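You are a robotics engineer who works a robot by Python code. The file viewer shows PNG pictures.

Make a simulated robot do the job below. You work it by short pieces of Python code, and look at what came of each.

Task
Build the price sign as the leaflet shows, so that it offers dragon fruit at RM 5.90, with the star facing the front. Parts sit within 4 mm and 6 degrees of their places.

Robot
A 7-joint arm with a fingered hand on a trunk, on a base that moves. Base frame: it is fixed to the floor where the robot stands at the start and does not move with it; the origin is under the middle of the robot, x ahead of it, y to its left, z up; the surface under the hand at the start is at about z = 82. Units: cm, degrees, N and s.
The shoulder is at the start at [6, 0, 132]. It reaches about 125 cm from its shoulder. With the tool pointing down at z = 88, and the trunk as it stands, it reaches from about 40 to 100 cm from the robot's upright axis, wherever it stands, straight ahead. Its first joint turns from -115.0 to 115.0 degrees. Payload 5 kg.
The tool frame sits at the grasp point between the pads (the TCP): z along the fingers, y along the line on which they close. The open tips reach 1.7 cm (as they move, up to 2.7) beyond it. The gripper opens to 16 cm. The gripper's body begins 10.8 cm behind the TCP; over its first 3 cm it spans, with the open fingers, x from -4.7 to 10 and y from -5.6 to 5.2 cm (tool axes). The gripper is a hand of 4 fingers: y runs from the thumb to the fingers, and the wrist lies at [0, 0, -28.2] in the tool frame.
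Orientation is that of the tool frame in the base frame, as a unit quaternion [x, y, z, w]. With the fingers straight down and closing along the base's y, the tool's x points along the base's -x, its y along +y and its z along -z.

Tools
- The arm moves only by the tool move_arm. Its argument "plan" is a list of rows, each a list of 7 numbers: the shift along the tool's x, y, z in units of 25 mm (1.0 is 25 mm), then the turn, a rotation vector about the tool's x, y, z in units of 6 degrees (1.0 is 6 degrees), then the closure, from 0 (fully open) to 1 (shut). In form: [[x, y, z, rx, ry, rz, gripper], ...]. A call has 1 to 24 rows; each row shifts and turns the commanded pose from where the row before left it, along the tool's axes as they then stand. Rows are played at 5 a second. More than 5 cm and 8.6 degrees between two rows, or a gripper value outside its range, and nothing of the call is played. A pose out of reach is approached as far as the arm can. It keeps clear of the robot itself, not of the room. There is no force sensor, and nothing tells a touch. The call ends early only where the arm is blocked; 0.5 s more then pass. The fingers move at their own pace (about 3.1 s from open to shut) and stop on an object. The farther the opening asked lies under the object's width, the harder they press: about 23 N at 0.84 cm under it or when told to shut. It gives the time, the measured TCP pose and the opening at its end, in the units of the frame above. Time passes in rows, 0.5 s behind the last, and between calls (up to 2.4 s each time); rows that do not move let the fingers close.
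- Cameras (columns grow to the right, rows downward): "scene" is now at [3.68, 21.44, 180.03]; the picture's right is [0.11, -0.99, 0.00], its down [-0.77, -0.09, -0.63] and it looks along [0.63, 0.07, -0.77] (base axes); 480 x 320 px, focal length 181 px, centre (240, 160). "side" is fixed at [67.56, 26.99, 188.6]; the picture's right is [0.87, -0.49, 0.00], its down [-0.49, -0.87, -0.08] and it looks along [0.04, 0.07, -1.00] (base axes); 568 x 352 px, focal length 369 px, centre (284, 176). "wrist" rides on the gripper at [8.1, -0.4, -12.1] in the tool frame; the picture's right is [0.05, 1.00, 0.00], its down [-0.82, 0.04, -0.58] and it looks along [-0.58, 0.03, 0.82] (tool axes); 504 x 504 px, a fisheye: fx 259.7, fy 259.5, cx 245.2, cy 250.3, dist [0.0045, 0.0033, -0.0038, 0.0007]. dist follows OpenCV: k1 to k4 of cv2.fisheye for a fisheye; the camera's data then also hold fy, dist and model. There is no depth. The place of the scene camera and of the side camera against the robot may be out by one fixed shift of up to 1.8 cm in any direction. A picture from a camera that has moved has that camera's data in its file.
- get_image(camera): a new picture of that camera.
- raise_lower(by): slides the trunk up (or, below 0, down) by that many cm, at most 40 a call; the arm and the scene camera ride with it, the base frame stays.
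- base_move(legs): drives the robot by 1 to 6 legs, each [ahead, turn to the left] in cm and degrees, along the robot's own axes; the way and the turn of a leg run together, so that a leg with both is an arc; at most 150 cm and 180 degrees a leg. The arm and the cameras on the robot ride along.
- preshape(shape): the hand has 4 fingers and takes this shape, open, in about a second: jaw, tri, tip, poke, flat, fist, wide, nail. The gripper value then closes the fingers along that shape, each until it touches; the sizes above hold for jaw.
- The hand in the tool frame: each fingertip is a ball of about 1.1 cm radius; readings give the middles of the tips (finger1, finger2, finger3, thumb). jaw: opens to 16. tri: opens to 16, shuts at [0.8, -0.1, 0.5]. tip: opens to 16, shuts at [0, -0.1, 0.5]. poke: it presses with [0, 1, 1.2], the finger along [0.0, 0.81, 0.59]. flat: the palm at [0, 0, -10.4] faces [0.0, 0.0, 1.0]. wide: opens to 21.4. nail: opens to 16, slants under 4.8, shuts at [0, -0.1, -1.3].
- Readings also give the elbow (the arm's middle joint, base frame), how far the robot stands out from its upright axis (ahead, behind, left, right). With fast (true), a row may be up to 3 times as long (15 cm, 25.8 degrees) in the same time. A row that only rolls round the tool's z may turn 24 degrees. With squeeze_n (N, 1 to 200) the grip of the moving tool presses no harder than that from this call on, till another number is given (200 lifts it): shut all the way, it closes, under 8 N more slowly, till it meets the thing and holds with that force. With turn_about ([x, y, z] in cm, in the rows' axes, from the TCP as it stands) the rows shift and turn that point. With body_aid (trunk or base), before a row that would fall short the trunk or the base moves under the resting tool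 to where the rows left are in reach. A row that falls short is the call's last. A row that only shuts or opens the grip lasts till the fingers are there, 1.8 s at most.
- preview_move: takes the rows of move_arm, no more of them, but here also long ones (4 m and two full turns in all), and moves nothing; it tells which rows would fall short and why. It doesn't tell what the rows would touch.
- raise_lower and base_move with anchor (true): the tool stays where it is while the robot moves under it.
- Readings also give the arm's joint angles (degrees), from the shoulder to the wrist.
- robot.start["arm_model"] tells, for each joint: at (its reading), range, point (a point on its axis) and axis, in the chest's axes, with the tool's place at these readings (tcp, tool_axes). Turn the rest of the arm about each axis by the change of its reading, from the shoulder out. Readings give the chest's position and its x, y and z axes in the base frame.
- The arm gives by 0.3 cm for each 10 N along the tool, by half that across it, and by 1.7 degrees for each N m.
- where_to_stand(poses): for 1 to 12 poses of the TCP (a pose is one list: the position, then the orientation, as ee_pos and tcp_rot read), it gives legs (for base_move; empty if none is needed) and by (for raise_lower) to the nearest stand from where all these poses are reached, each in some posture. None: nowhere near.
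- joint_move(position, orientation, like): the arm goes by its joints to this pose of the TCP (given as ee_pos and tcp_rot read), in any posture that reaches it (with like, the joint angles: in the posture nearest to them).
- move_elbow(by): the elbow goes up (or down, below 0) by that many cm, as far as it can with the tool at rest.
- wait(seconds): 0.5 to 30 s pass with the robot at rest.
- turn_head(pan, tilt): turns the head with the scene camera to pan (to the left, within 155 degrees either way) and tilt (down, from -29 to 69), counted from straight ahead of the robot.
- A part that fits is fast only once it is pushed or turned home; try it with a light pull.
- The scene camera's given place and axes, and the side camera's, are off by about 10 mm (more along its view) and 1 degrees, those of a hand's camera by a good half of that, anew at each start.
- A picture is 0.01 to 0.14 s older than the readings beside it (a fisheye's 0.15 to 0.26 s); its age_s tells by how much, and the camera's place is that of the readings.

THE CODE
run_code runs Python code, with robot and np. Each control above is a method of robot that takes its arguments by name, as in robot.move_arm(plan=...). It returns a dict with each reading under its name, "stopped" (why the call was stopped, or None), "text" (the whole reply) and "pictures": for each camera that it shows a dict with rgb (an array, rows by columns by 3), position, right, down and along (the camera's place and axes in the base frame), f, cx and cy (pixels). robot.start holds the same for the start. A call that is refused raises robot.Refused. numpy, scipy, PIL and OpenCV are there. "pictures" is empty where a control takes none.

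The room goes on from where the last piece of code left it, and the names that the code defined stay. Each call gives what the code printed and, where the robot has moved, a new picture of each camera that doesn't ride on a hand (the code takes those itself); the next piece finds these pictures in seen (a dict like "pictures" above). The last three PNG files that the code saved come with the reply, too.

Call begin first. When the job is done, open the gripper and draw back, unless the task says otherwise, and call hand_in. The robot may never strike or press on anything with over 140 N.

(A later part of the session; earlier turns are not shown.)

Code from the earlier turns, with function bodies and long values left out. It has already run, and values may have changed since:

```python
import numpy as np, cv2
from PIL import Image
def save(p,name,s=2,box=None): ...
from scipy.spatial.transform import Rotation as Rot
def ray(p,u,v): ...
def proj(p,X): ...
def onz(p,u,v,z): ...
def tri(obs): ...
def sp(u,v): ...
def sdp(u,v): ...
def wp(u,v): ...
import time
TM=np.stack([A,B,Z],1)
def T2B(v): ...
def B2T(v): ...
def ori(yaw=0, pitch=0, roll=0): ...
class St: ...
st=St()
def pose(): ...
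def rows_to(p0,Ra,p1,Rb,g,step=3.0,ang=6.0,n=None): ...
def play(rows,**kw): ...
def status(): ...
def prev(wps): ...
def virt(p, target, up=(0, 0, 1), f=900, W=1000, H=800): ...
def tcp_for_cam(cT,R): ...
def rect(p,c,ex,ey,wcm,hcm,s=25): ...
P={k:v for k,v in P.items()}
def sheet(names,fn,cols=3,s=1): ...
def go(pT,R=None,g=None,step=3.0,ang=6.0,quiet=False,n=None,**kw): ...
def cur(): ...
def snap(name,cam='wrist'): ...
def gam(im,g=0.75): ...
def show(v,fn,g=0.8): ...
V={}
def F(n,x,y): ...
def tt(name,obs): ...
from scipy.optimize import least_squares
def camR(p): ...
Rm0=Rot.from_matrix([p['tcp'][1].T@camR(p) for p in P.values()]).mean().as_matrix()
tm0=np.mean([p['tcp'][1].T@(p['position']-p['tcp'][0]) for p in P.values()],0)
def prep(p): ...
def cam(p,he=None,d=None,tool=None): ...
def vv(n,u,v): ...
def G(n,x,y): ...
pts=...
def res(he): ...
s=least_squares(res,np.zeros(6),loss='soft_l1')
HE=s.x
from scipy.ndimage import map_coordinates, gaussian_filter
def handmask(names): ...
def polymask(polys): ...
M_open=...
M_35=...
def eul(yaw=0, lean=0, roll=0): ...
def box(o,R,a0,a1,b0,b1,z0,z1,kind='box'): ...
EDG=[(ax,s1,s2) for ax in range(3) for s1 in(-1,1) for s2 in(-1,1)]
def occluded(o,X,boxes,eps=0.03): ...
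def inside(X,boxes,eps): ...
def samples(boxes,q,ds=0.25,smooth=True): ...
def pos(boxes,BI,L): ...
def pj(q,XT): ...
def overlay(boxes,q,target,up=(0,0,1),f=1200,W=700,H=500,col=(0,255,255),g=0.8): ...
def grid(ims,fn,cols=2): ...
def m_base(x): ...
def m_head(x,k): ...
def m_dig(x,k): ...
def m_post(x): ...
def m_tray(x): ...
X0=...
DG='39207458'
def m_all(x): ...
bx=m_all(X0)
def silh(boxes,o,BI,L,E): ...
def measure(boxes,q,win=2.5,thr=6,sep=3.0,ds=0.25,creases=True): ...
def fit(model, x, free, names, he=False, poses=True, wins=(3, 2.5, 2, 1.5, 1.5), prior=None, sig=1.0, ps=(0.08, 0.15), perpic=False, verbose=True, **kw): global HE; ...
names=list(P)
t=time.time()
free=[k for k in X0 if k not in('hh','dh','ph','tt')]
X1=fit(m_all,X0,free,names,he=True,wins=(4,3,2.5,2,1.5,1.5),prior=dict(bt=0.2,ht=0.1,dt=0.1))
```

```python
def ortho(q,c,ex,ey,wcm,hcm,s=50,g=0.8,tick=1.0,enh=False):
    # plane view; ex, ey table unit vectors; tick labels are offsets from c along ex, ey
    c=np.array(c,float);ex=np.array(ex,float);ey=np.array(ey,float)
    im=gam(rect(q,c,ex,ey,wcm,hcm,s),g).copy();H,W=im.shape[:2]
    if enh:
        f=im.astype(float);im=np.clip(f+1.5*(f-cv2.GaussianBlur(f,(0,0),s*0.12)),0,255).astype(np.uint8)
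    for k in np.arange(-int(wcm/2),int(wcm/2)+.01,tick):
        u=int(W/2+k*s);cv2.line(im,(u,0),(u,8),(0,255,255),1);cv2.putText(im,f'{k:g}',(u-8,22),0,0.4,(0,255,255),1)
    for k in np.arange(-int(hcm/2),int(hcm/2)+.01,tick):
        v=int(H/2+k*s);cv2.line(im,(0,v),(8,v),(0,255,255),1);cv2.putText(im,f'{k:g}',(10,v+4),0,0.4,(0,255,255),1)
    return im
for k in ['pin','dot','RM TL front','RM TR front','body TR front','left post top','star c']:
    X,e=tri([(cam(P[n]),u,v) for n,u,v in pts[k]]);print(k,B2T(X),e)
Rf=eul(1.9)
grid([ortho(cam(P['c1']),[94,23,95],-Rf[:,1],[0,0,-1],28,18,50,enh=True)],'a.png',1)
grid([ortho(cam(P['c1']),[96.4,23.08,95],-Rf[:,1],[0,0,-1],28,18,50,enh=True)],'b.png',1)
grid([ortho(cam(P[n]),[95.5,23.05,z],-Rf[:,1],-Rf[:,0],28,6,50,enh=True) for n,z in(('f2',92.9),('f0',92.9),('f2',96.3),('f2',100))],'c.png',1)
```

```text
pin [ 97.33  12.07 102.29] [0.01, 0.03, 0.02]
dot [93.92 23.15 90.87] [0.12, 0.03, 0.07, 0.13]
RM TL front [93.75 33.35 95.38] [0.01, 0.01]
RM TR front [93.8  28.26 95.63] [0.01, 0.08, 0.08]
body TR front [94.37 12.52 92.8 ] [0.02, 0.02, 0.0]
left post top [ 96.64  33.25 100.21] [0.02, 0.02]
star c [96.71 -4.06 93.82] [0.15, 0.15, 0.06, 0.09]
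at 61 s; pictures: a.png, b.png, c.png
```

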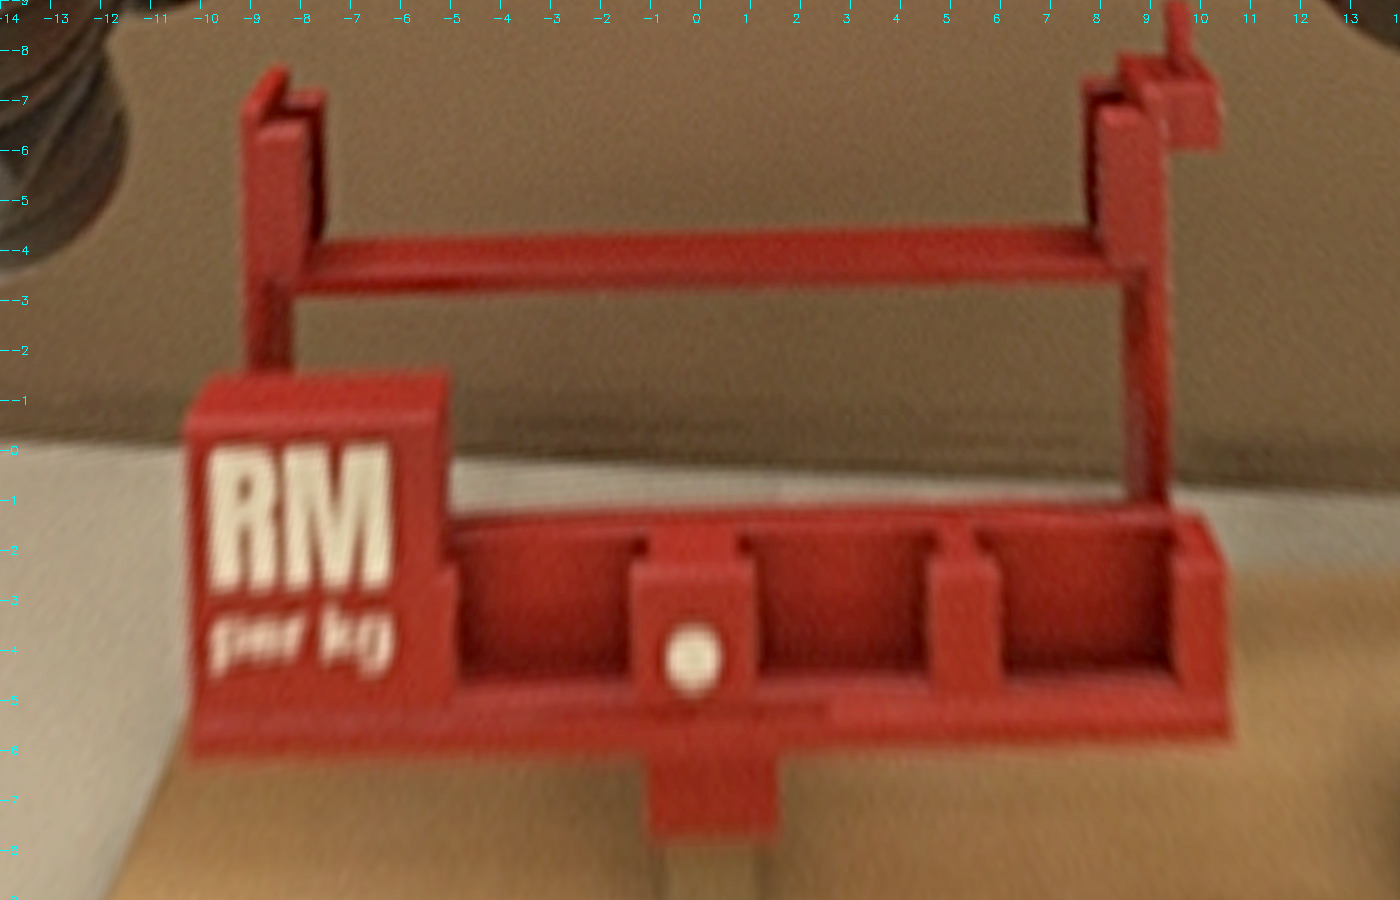

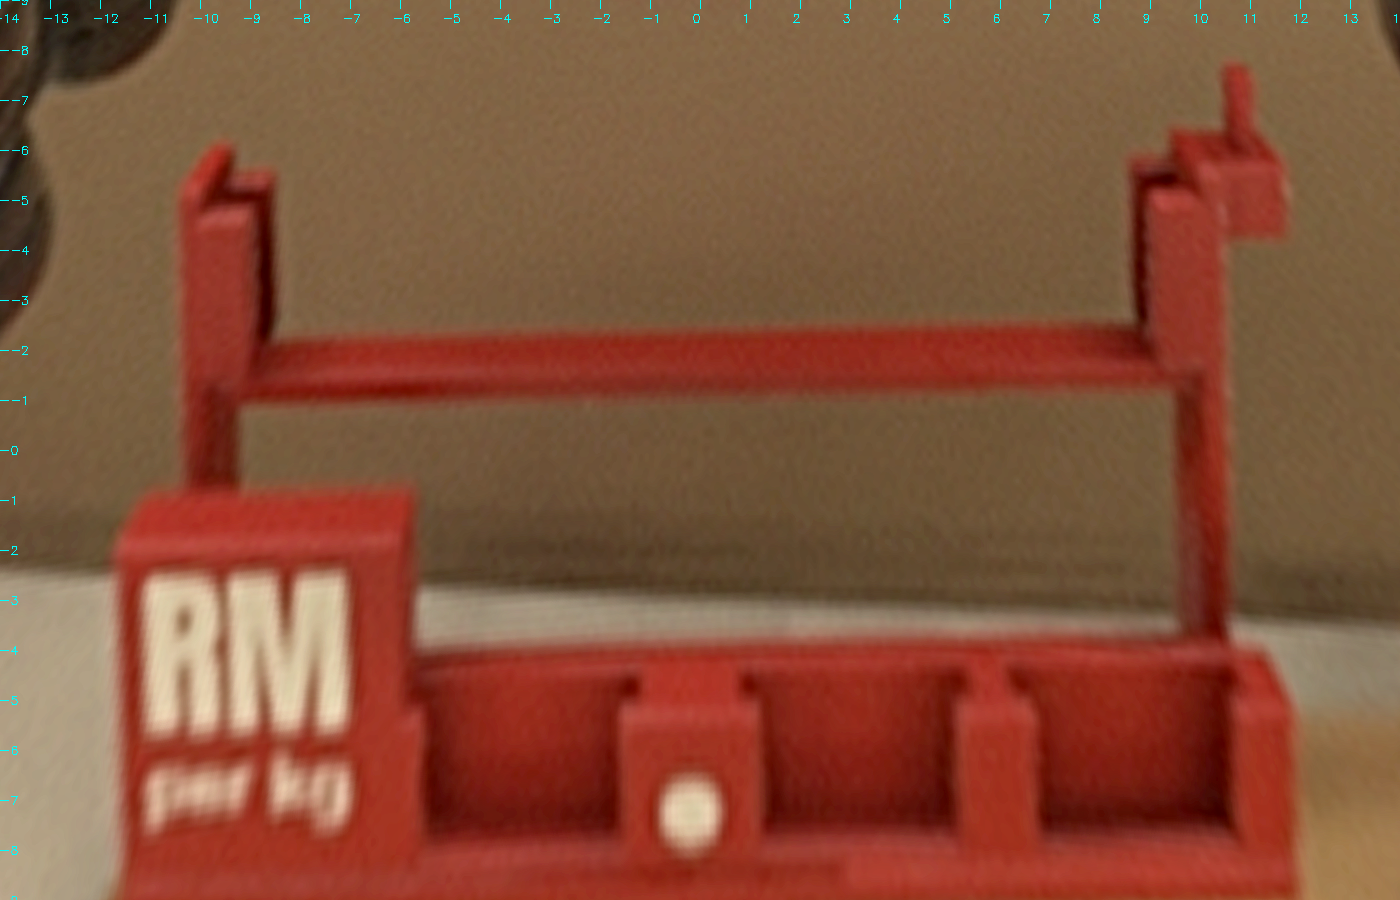

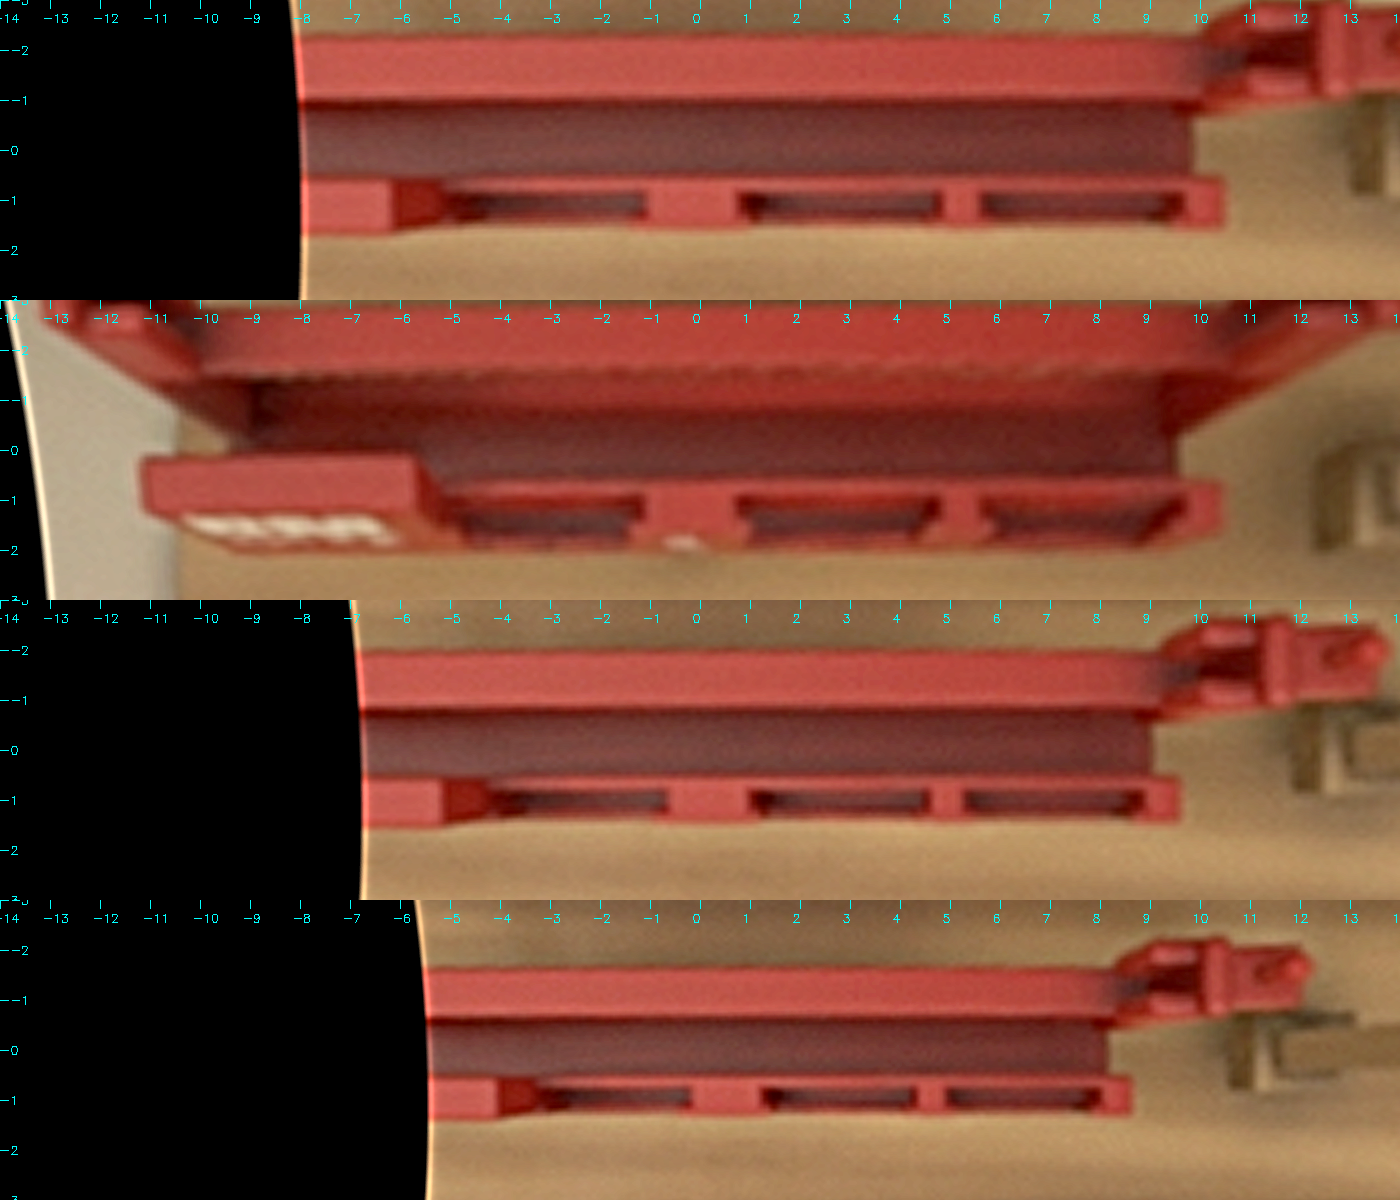

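```python
go([70,-15,112],ori(0,0))
go([88,-5,135],ori(0,85))
ims=[];wi=[]
for shape in ['jaw','tri','tip','nail']:
    st.r=robot.preshape(shape=shape);st.g=0
    for g in [0.0,0.7,0.85,1.0]:
        go(cur(),g=g,quiet=True); 
        st.r=robot.wait(seconds=1.5)
        print(shape,g,st.r['grip_width'],st.r['fingertips'])
        s_=snap(f'hs_{shape}_{g}','side');w_=snap(f'hw_{shape}_{g}')
        p,R=pose();RT=TM.T@R
        ims.append(ortho(s_,B2T(p)-6*RT[:,2],RT[:,1],RT[:,2],32,22,11,tick=2))
    go(cur(),g=0,quiet=True);robot.wait(seconds=1.5)
grid(ims,'a.png',4)
sheet([f'hw_{s}_{g}' for s in ['jaw','tri','tip','nail'] for g in [0.7,0.85,1.0]],'b.png',3,0.8)
st.r=robot.preshape(shape='jaw');st.g=0
```

```text
at [ 70.07 -15.   112.07] err [ 0.07 -0.    0.07] rot [ 0.11 -0.02  0.06] grip 15.99
at [ 87.99  -4.98 135.12] err [-0.01  0.02  0.12] rot [0.07 0.1  0.12] grip 15.99
jaw 0.0 15.99 [[2.98, 9.0, 0.73], [-0.02, 9.01, 0.69], [-2.99, 9.04, 0.72], [-0.01, -9.34, 0.43]]
jaw 0.7 4.76 [[2.86, 3.39, 0.73], [-0.02, 3.35, 0.58], [-3.03, 3.39, 0.64], [0.02, -3.62, 0.44]]
jaw 0.85 2.38 [[3.01, 2.34, 0.6], [-0.07, 2.29, 0.59], [-3.02, 2.3, 0.57], [0.04, -2.46, 0.43]]
jaw 1.0 0.0 [[3.0, 0.0, 0.39], [0.02, 1.21, 0.8], [-3.03, 0.01, 0.48], [0.01, -0.62, 0.3]]
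tri 0.0 15.99 [[2.98, 9.12, 0.7], [0.01, 9.04, 0.76], [-3.04, 12.55, -1.56], [0.08, -9.28, 0.41]]
tri 0.7 4.73 [[3.05, 3.38, 0.57], [0.06, 3.39, 0.63], [-2.97, 12.39, -1.4], [0.02, -3.78, 0.33]]
tri 0.85 2.36 [[2.97, 2.14, 0.65], [0.03, 2.2, 0.55], [-3.03, 11.79, -0.88], [0.05, -2.39, 0.38]]
tri 1.0 0.01 [[3.07, -0.9, -0.07], [0.0, 1.0, 0.69], [-3.02, 9.9, 0.32], [-0.01, -0.64, 0.18]]
tip 0.0 15.92 [[2.96, 12.45, -1.55], [0.03, 8.97, 0.56], [-3.03, 12.52, -1.5], [0.04, -9.26, 0.35]]
tip 0.7 4.76 [[3.05, 12.31, -1.35], [0.0, 3.39, 0.63], [-3.03, 12.45, -1.36], [-0.03, -3.73, 0.35]]
tip 0.85 2.49 [[3.01, 12.52, -1.5], [-0.01, 2.19, 0.54], [-3.02, 12.51, -1.47], [-0.13, -2.39, 0.36]]
tip 1.0 0.01 [[3.01, 9.95, 0.33], [0.1, 0.72, 0.53], [-2.94, 9.39, 0.39], [-0.04, -0.93, 0.29]]
nail 0.0 15.95 [[3.07, 12.5, -1.5], [-0.02, 9.02, 0.73], [-2.92, 12.29, -1.31], [0.01, -9.15, 0.39]]
nail 0.7 4.85 [[2.96, 12.26, -1.29], [0.05, 3.51, -1.18], [-3.02, 12.27, -1.44], [-0.01, -3.71, -1.42]]
nail 0.85 2.46 [[3.0, 12.45, -1.47], [0.02, 2.22, -1.21], [-2.95, 12.41, -1.29], [-0.06, -2.5, -1.43]]
nail 1.0 0.01 [[2.95, 9.55, 0.41], [0.05, 0.6, -1.29], [-3.05, 9.99, 0.29], [-0.02, -1.1, -1.57]]
at 132 s; pictures: scene, side, a.png, b.png
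```

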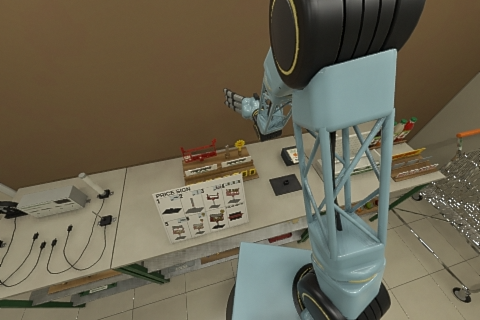

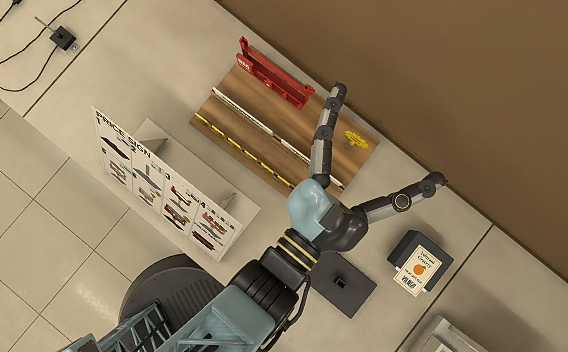

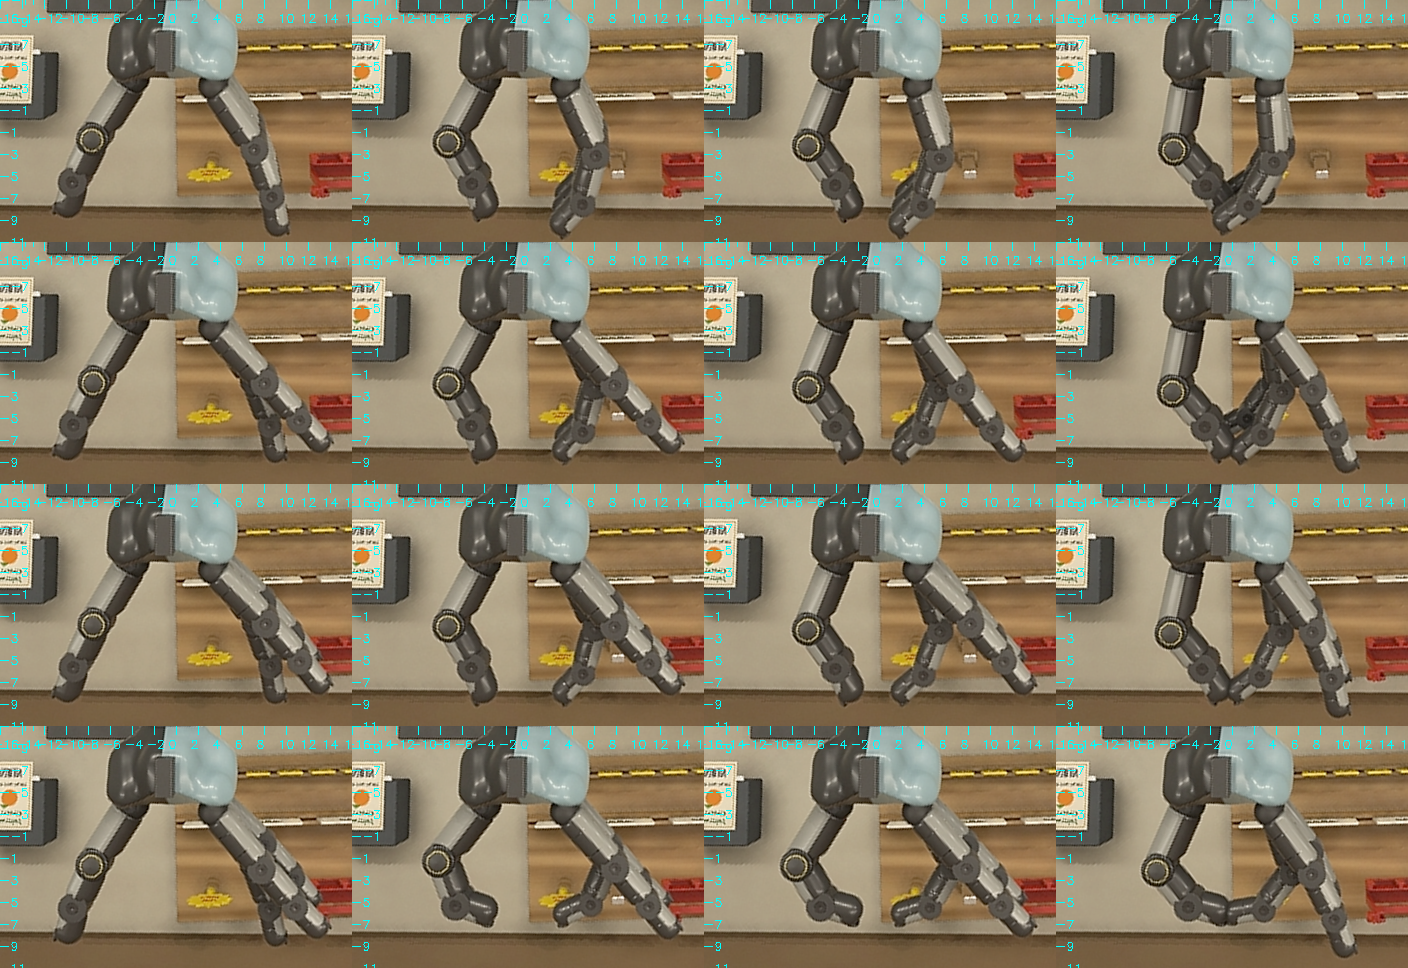

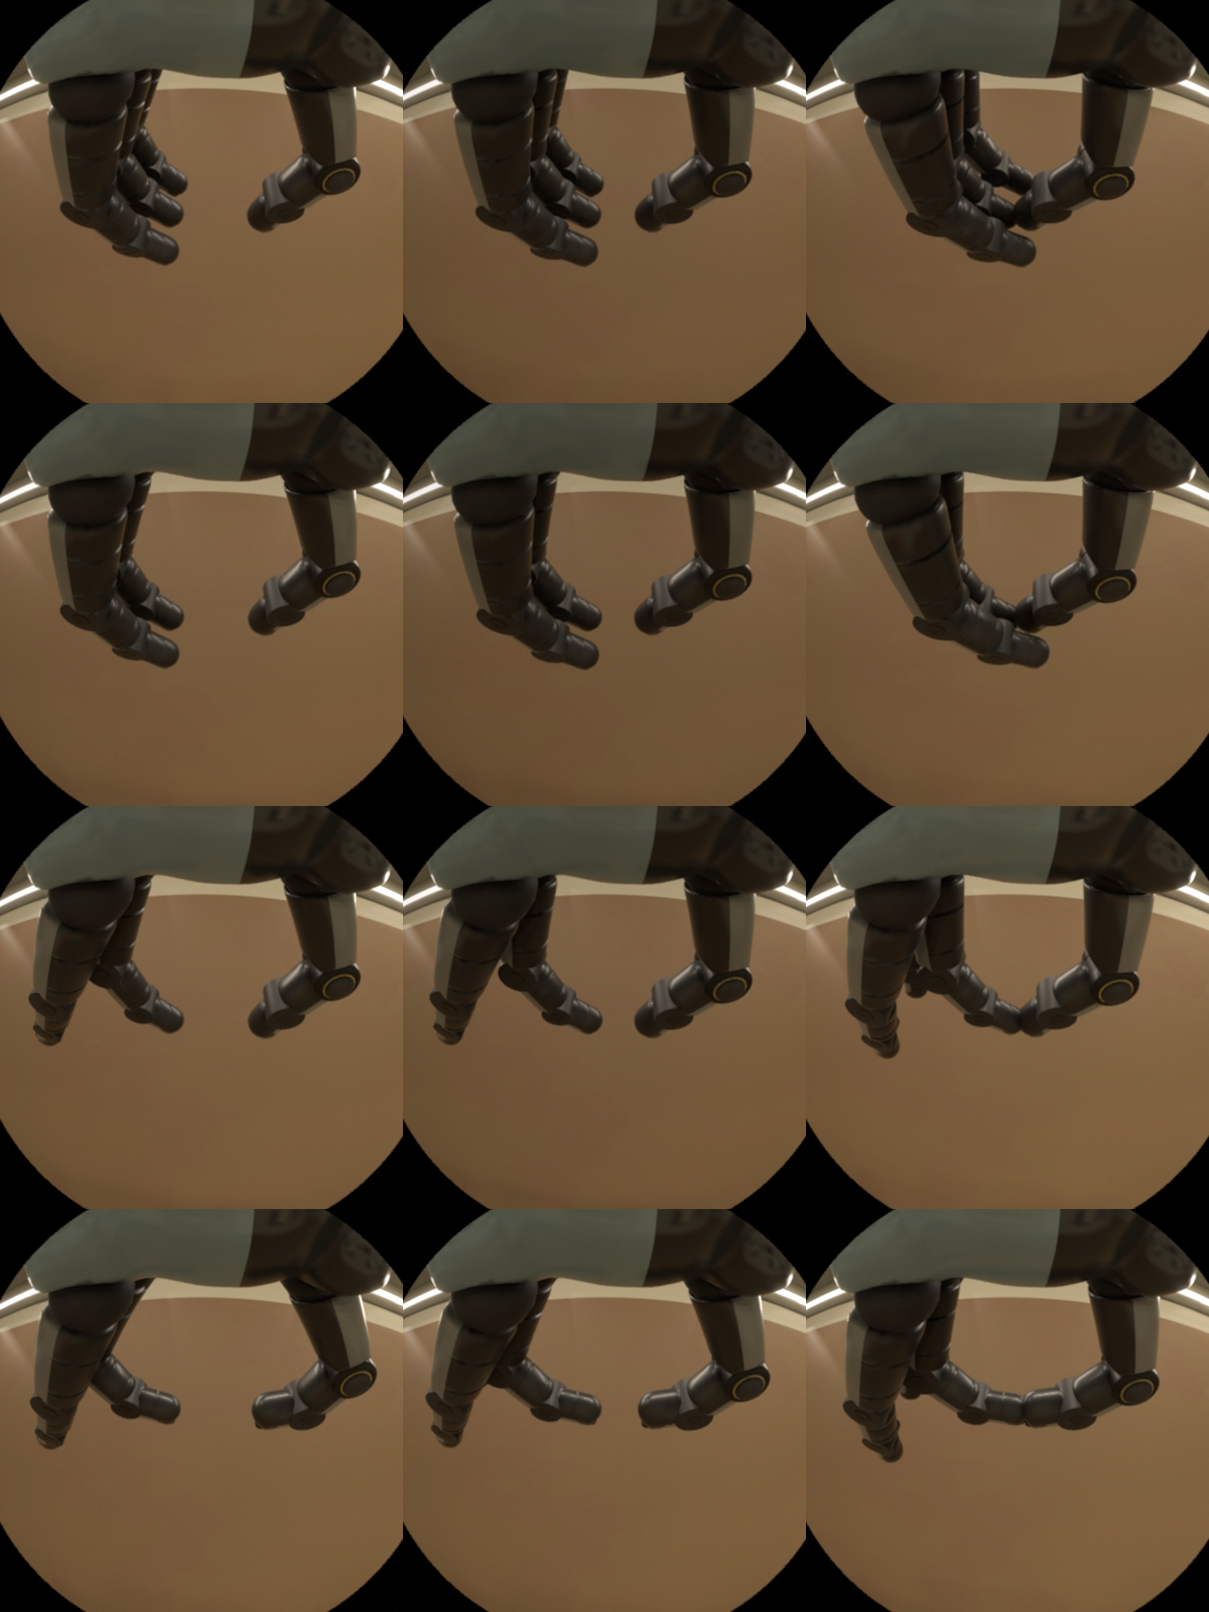

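```python
for p in P.values():
    if p.get('model')=='fisheye': prep(p)
    p.setdefault('cache',{});p.setdefault('d',np.zeros(6))
def tipsT(p,q=None):
    Rt=Rot.from_rotvec(np.radians(p['d'][3:])).as_matrix()@p['Rt'];pt=p['pt']+p['d'][:3]
    return np.array([B2T(pt+Rt@np.array(t)) for t in p['rd']['fingertips']])
ims=[]
for n in ['hw_tip_0.7','hw_tip_0.85','hw_nail_0.85','hw_jaw_0.85']:
    p=P[n];q=cam(p);T_=tipsT(p);v=virt(q,(T_[1]+T_[3])/2,up=B2T(-p['Rt'][:,0]),f=900,W=700,H=450);im=gam(v['rgb'],0.5).copy()
    for t_ in T_:
        u=pj(v,t_);r=900*1.1/np.linalg.norm(T2B(t_)-v['position']);cv2.circle(im,(int(u[0]),int(u[1])),int(r),(0,255,255),1)
    ims.append(im)
grid(ims,'a.png')
def fpose(x): return np.array([x['fa'],x['fb'],x['fz']]),eul(x['fyaw'],x['flean'],x['froll'])
def m_frame(x,oR=None):
    o,R=fpose(x) if oR is None else oR;g=lambda *a,**k:box(o,R,*a,**k);W=x['W'];f0,f1,f2,f3=x['f0'],x['f1'],x['f2'],x['f3'];zf=x['zf'];c0,c1=x['c0'],x['c1'];sw=x['slw']/2;lp=x['lip']
    bx=[g(f0,c1,-W,W,x['zb'],zf),g(f2,f3,-W,x['rm'],zf,0),g(f0,f3,x['rm'],W,zf,x['zrm']),
        g(f0,f2,x['s2']+sw,x['s1']-sw,zf,0),g(f0,f2,x['s3']+sw,x['s2']-sw,zf,0),g(f0,f2,-W,x['s3']-sw,zf,0)]
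    for s in(x['s1'],x['s2'],x['s3']):
        bx+=[g(f0,f1,s-sw,s-sw+lp,zf,0),g(f0,f1,s+sw-lp,(x['rm'] if s==x['s1'] else s+sw),zf,0)]
    bx+=[g(c0,c1,-x['wi'],x['wi'],x['zc0'],x['zc1'])]
    for s in(-1,1):
        bx+=[g(c0,c1,s*x['wi'],s*W,zf,x['zt']),g(c0,c0+x['gt'],s*x['wg'],s*x['wi'],x['zc1'],x['zg']),g(c1-x['gt'],c1,s*x['wg'],s*x['wi'],x['zc1'],x['zg'])]
    bx+=[g(x['k0'],x['k1'],-x['kw'],-W,x['kz0'],x['kz1']),g(x['na']-.2,x['na']+.2,x['nb']-.2,x['nb']+.2,x['kz1'],x['nz'])]
    bx+=[g(x['ska']-x['skd']/2,x['ska']+x['skd']/2,-x['skw']/2,x['skw']/2,x['skz'],x['zb'])]
    return bx
XF=dict(fa=95.75,fb=22.9,fz=92.7,fyaw=1.9,flean=0,froll=-1,W=10.4,f0=-1.75,f1=-1.5,f2=-1.05,f3=-0.8,zf=-2.8,zb=-3.7,c0=0.62,c1=1.75,slw=4.15,lip=0.25,rm=5.25,zrm=2.8,s1=3.17,s2=-2.75,s3=-7.6,
  wi=10.1,zc0=3.5,zc1=4.0,zt=7.7,gt=0.3,wg=9.1,zg=7.2,k0=0.7,k1=1.7,kw=11.65,kz0=6.3,kz1=7.7,na=1.2,nb=-11.0,nz=9.5,ska=0,skd=1.9,skw=2.7,skz=-6.5)
fn=['c0','c1','c2','c3','c5','c6','c7','c8','c9','f0','f1','f2','f3','T1']
XF1=fit(m_frame,XF,[k for k in XF if k not in('fa','fz')],fn,poses=False,wins=(3,2.5,2,1.5,1.5),prior={k:0.25 for k in XF if k[1:] not in('yaw','lean','roll') and k not in ('skz',)},thr=5)
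bx=m_frame(XF1)
grid([overlay(bx,cam(P['c1']),[96,22,95],f=1300,W=1300,H=800)],'b.png',1)
grid([overlay(bx,cam(P[n]),[96,20,95],up=(1,0,0),f=1200,W=1400,H=400) for n in('f0','f2','c7')],'c.png',1)
```

```text
n 4640 med|r| 0.32
fb=22.91(0.01) fyaw=1.97(0.06) flean=-0.32(0.17) froll=-0.93(0.10) W=10.39(0.01) f0=-1.81(0.02) f1=-1.67(0.03) f2=-1.51(0.03) f3=-0.82(0.01) zf=-2.74(0.05) zb=-3.71(0.04) c0=0.66(0.01) c1=1.75(0.02) slw=4.14(0.21) lip=0.28(0.11) rm=5.42(0.03) zrm=3.06(0.04) s1=3.30(0.07) s2=-2.68(0.06) s3=-7.58(0.04) wi=9.90(0.02) zc0=3.41(0.03) zc1=3.77(0.03) zt=7.71(0.06) gt=0.27(0.04) wg=9.00(0.03) zg=7.13(0.04) k0=0.65(0.05) k1=1.84(0.06) kw=11.70(0.05) kz0=6.32(0.08) kz1=7.73(0.07) na=1.27(0.05) nb=-11.02(0.04) nz=9.39(0.07) ska=0.03(0.13) skd=1.89(0.23) skw=2.71(0.11) skz=-6.72(0.15)
at 132 s; pictures: a.png, b.png, c.png
```

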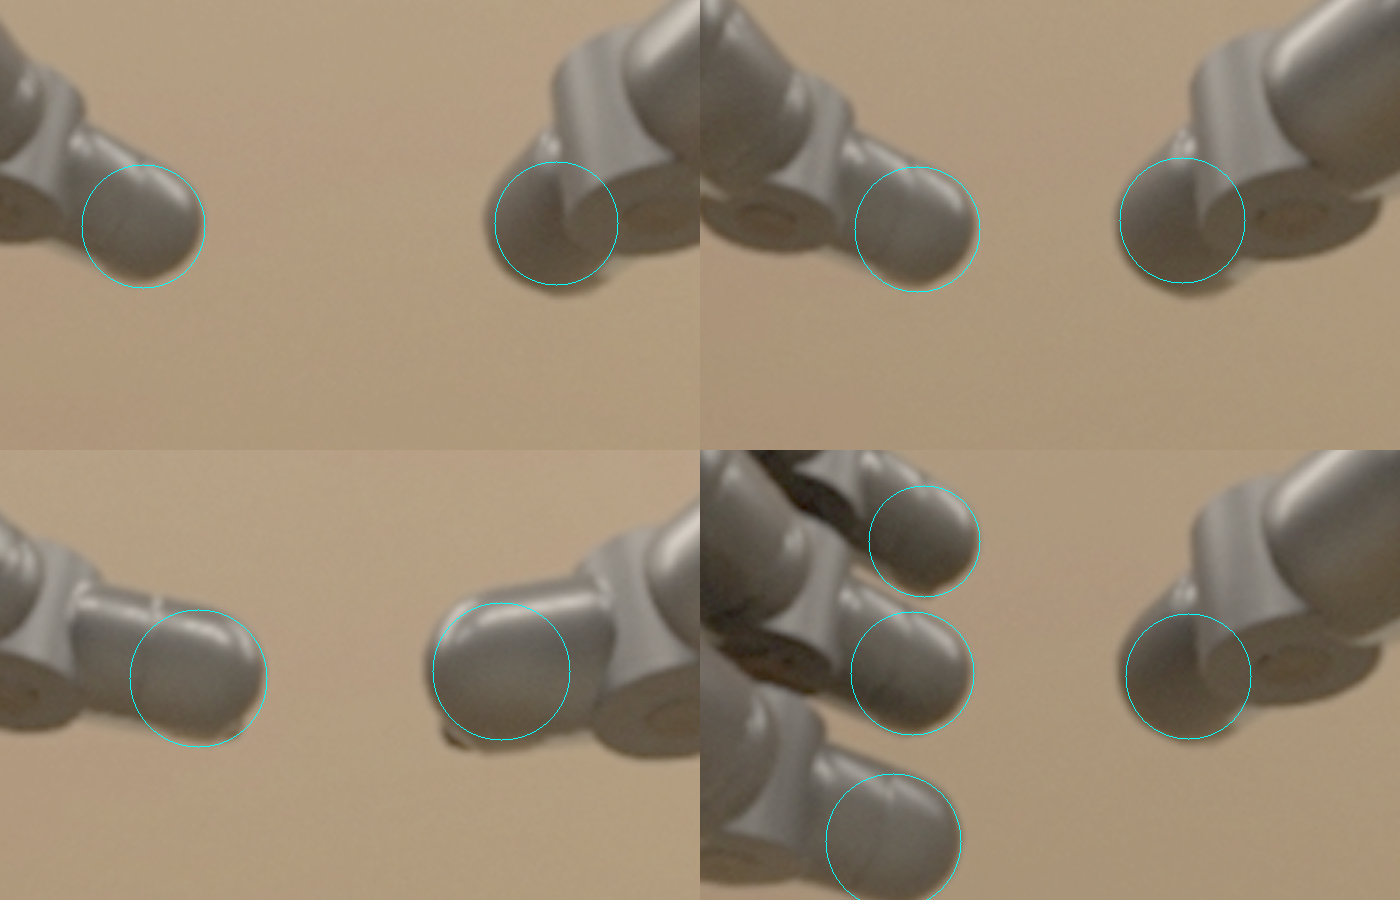

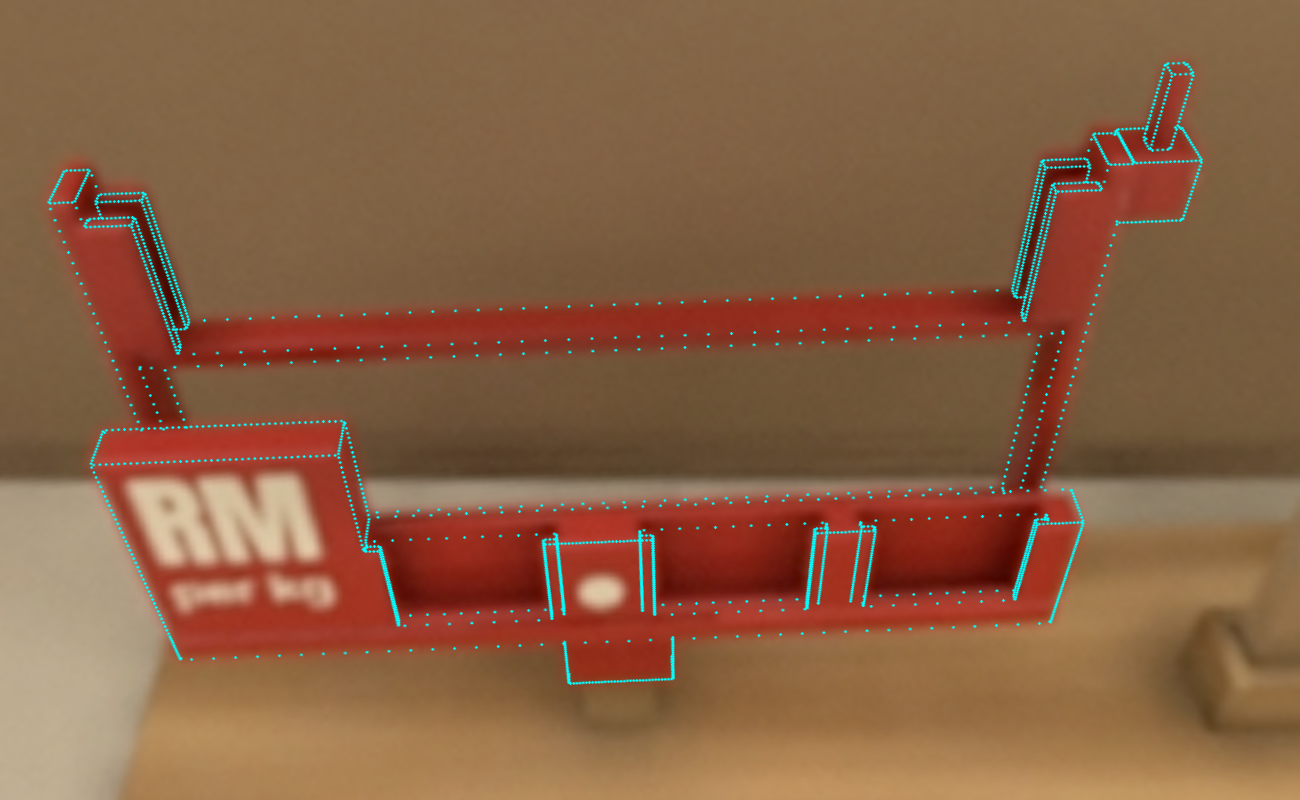

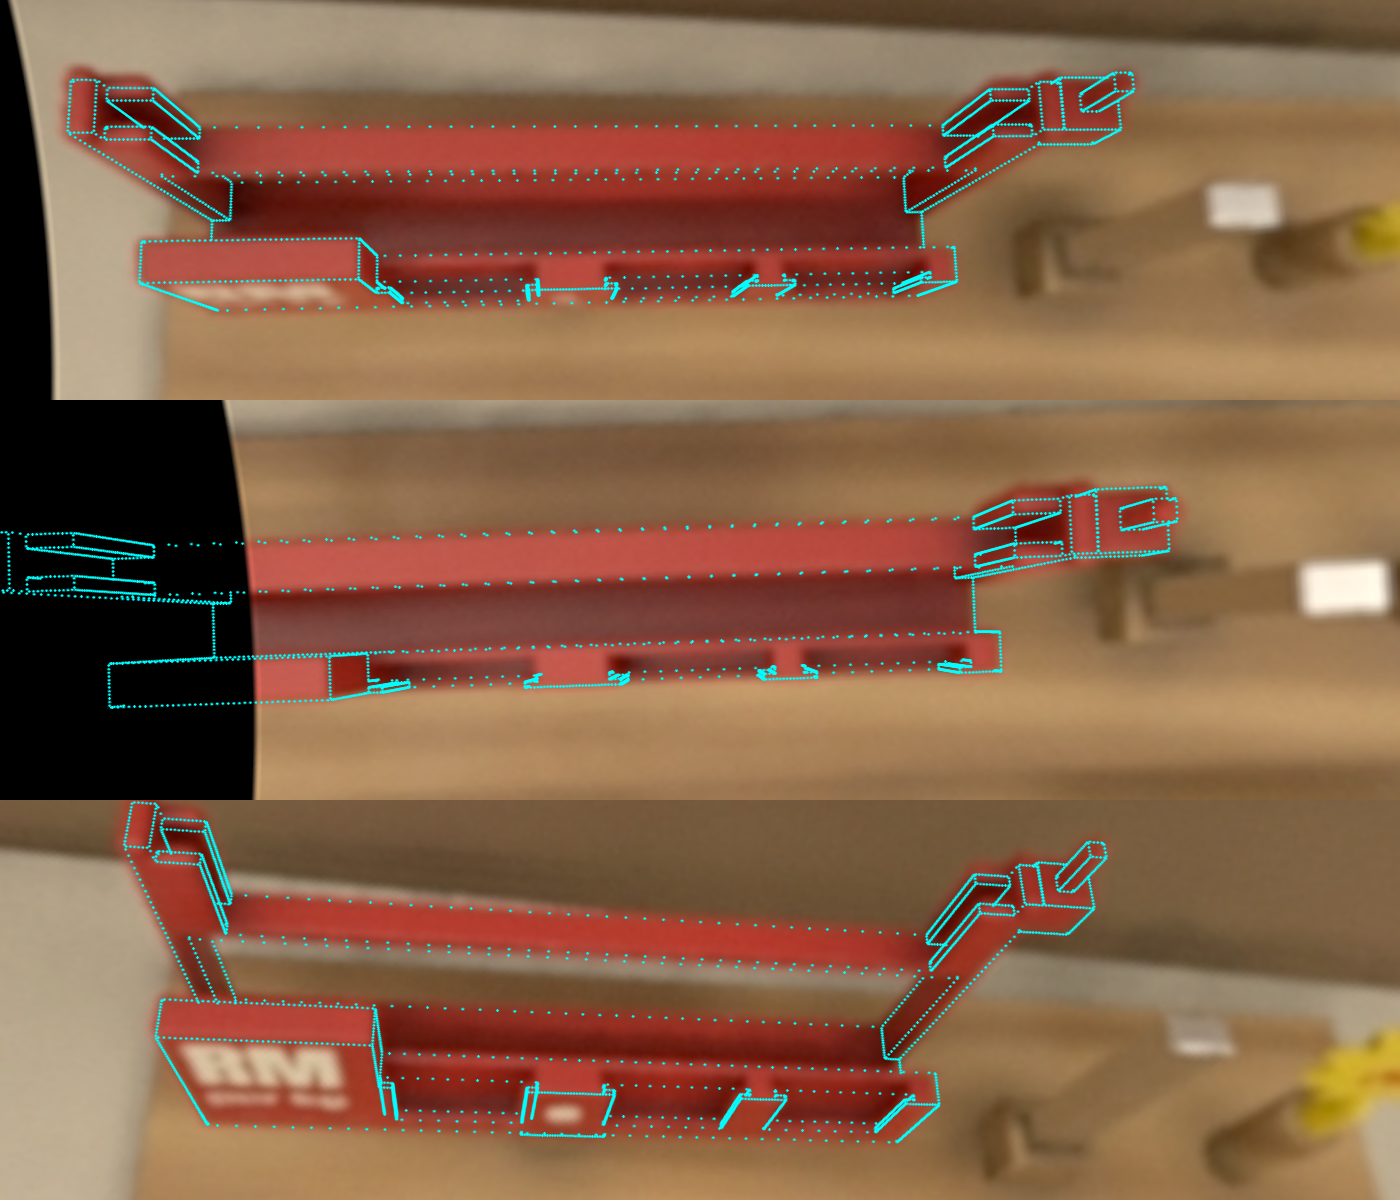

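```python
go([80,-5,118],ori(0,0),g=0.6)
go([84,2,114],ori(91.9,0))
status()
def jm(pT,R):
    r=robot.joint_move(position=T2B(pT).tolist(),orientation=Rot.from_matrix(R).as_quat().tolist(),like=st.r['joint angles']);st.r=r
    st.cp=T2B(pT);st.cR=R;p,Rn=pose()
    print('jm',B2T(p),'err',B2T(p)-np.array(pT),'rot',np.degrees(Rot.from_matrix(TM.T@Rn@R.T@TM).as_rotvec()),r['stopped'])
jm([85,3,112],ori(91.9,0))
st.r=robot.preshape(shape='tip');st.g=0
for sq in [5,12,200]:
    go(cur(),g=1.0,squeeze_n=sq,quiet=True);st.r=robot.wait(seconds=3);print(sq,st.r['grip_width'],st.r['fingertips'])
    go(cur(),g=0.8,quiet=True);st.r=robot.wait(seconds=1)
status()
def look(name,mask=None,wait=0.5):
    st.r=robot.wait(seconds=wait);p=snap(name);prep(p);p['cache']={};p['d']=np.zeros(6)
    p['mask']=tipmask(p) if mask is None else mask
    return p
def tipmask(p):
    # hand mask from capsules along the fingers
    m=polymask([[(0,0),(504,0),(504,108),(352,110),(200,100),(50,102),(0,80)]]);q=cam(p,tool=(np.zeros(3),np.eye(3)))
    for i,t in enumerate(p['rd']['fingertips']):
        t=np.array(t);sg=-1 if i==3 else 1;root=np.array([t[0],sg*(3.6),-11.0]);D=t-root;L=np.linalg.norm(D)
        nn=np.array([0,D[2],-D[1]])/L*sg;bul=np.sqrt(max(7.2**2-(L/2)**2,0))
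        pl=[(root,1.9),(root+D*0.48+nn*bul*1.0,2.0),(root+D*0.82+nn*bul*0.5,1.6),(t,1.35 if i==3 else 1.2)]
        for (a_,ra),(b_,rb) in zip(pl[:-1],pl[1:]):
            for s in np.linspace(0,1,10):
                c=a_+(b_-a_)*s;u=proj(q,c);r=260*(ra+(rb-ra)*s)/np.linalg.norm(c-q['position'])+2
                cv2.circle(m,(int(u[0]),int(u[1])),int(r),1,-1)
    return m
p=look('w0')
im=np.asarray(p['rgb']).copy();im[(p['mask']>0)&(cv2.erode(p['mask'],np.ones((3,3),np.uint8))==0)]=[0,255,255]
Image.fromarray(im[::-1,::-1]).resize((1008,1008)).save('a.png')
for n in['c1','c2','c3']:
    pass
print([B2T(onz(cam(P[n]),503-x,503-y,82.2)) for n,x,y in [('c3',420,265),('c9',160,245),('f2',215,200),('c6',420,228)]])
grid([ortho(cam(P[n]),[100,b,82.2],[0,-1,0],[-1,0,0],30,18,20) for n,b in (('c3',-12),('c9',-12),('f4',-12),('c8',30))],'b.png')
```

```text
at [ 80.12  -4.87 118.08] err [0.12 0.13 0.08] rot [ 0.09 -0.13  0.06] grip 6.42
at [ 84.23   2.14 113.96] err [ 0.23  0.14 -0.04] rot [-0.13  0.19  0.01] grip 6.42
T pos [ 84.23   2.14 113.96] grip 6.42 joints [1.4, 47.7, 43.3, 88.4, -36.4, 58.9, -151.5] t 139.6
jm [ 84.93   2.99 112.07] err [-0.07 -0.01  0.07] rot [-0.13  0.19 -0.14] None
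5 0.01 [[3.01, 10.8, -0.07], [0.06, 0.64, 0.72], [-3.0, 10.56, 0.02], [-0.01, -1.18, 0.42]]
12 0.01 [[3.04, 9.35, 0.56], [0.02, 0.71, 0.62], [-3.02, 9.51, 0.39], [0.0, -1.13, 0.35]]
200 0.01 [[2.93, 9.36, 0.39], [0.06, 0.58, 0.6], [-2.96, 9.37, 0.49], [-0.01, -1.05, 0.35]]
T pos [ 85.02   3.   111.98] grip 3.16 joints [-0.2, 49.8, 42.3, 87.0, -37.3, 58.1, -150.6] t 166.0
[array([105.45, -26.67,  82.2 ]), array([109.  , -13.49,  82.2 ]), array([107.76, -22.89,  82.2 ]), array([105.26, -56.25,  82.2 ])]
at 167 s; pictures: scene, side, a.png, b.png
```

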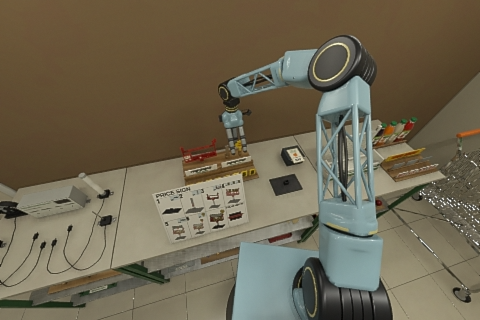

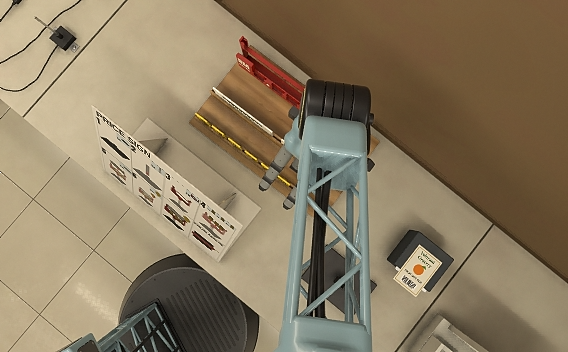

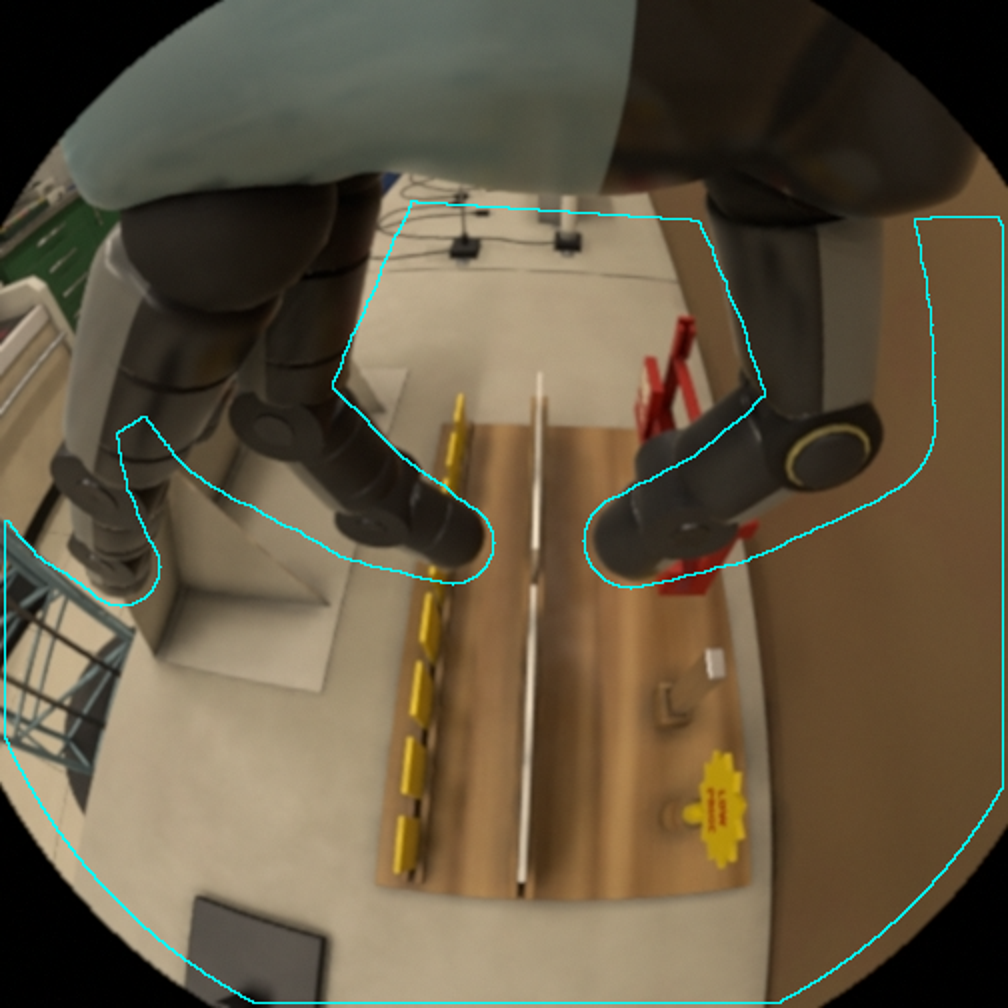

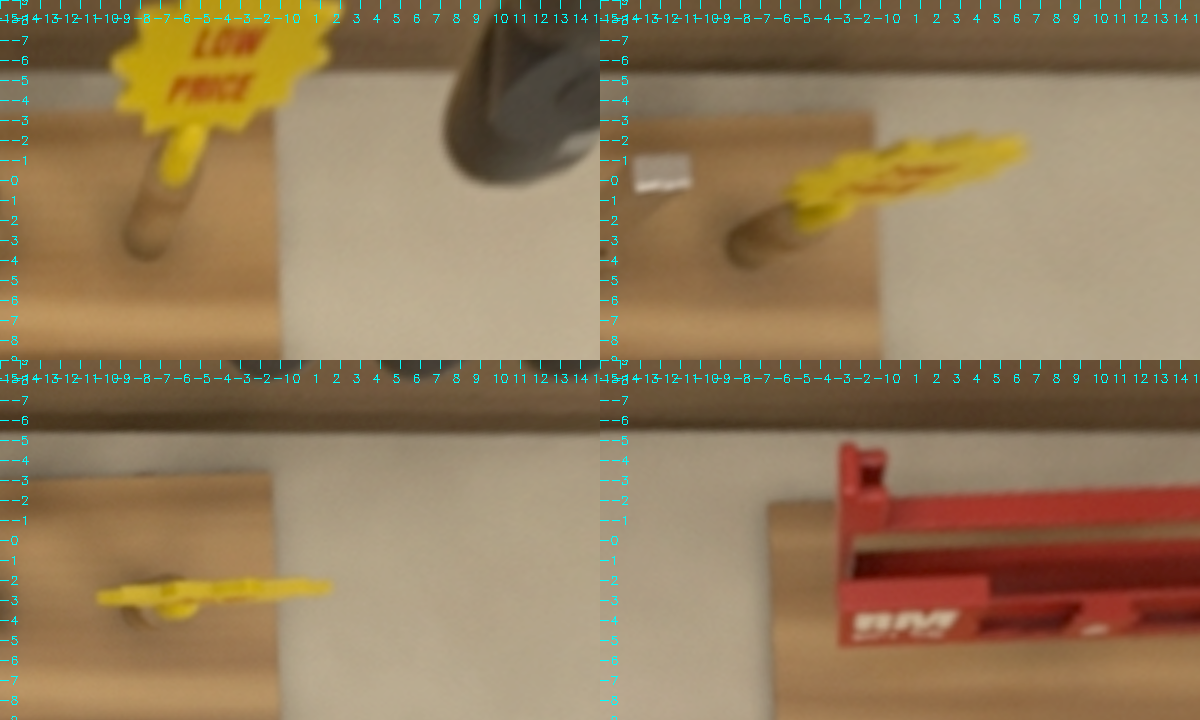

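```python
Rp=ori(91.9,0)
go([96.33,4.89,110],Rp,g=0.8)
go([96.33,4.89,100],Rp);look('p0')
go([96.33,4.89,97],Rp,step=1.5);look('p1')
def m_all2(x): return m_all(x)+m_frame(XF1)
Xp=fit(m_all2,X1,['pa','pb','pz','pyaw','plean','proll','pd','pw'],['p0','p1','w0','f2','f3','f4','c2','c3','c4'],wins=(2.5,2,1.5))
for n in['w0','p0','p1']: print(B2T(P[n]['d'][:3]),B2T(P[n]['d'][3:]))
grid([overlay(m_all2(Xp),cam(P[n]),[96.3,4.9,90],up=(0,1,0),f=900,W=700,H=700) for n in('p0','p1')],'a.png')
status()
```

```text
at [ 96.29   5.   109.82] err [-0.04  0.11 -0.18] rot [-0.01  0.41 -0.14] grip 3.17
at [96.5   4.93 99.87] err [ 0.17  0.04 -0.13] rot [-0.04  0.25 -0.14] grip 3.17
at [96.53  4.87 96.99] err [ 0.2  -0.02 -0.01] rot [-0.13  0.19 -0.14] grip 3.17
n 5649 med|r| 0.27
pa=96.35(0.02) pb=4.90(0.02) pz=94.95(0.05) pyaw=1.07(0.84) plean=-0.38(0.32) proll=-0.55(0.27) pd=1.08(0.02) pw=1.95(0.03)
[ 0.   -0.03 -0.02] [-0.05  0.08  0.05]
[-0.01 -0.14  0.02] [-0.11  0.14  0.09]
[-0.05 -0.19 -0.04] [-0.13  0.16  0.1 ]
T pos [96.54  4.88 96.99] grip 3.17 joints [-10.2, 70.4, 36.9, 61.3, -40.8, 60.1, -155.6] t 171.0
at 171 s; pictures: scene, side, a.png
```

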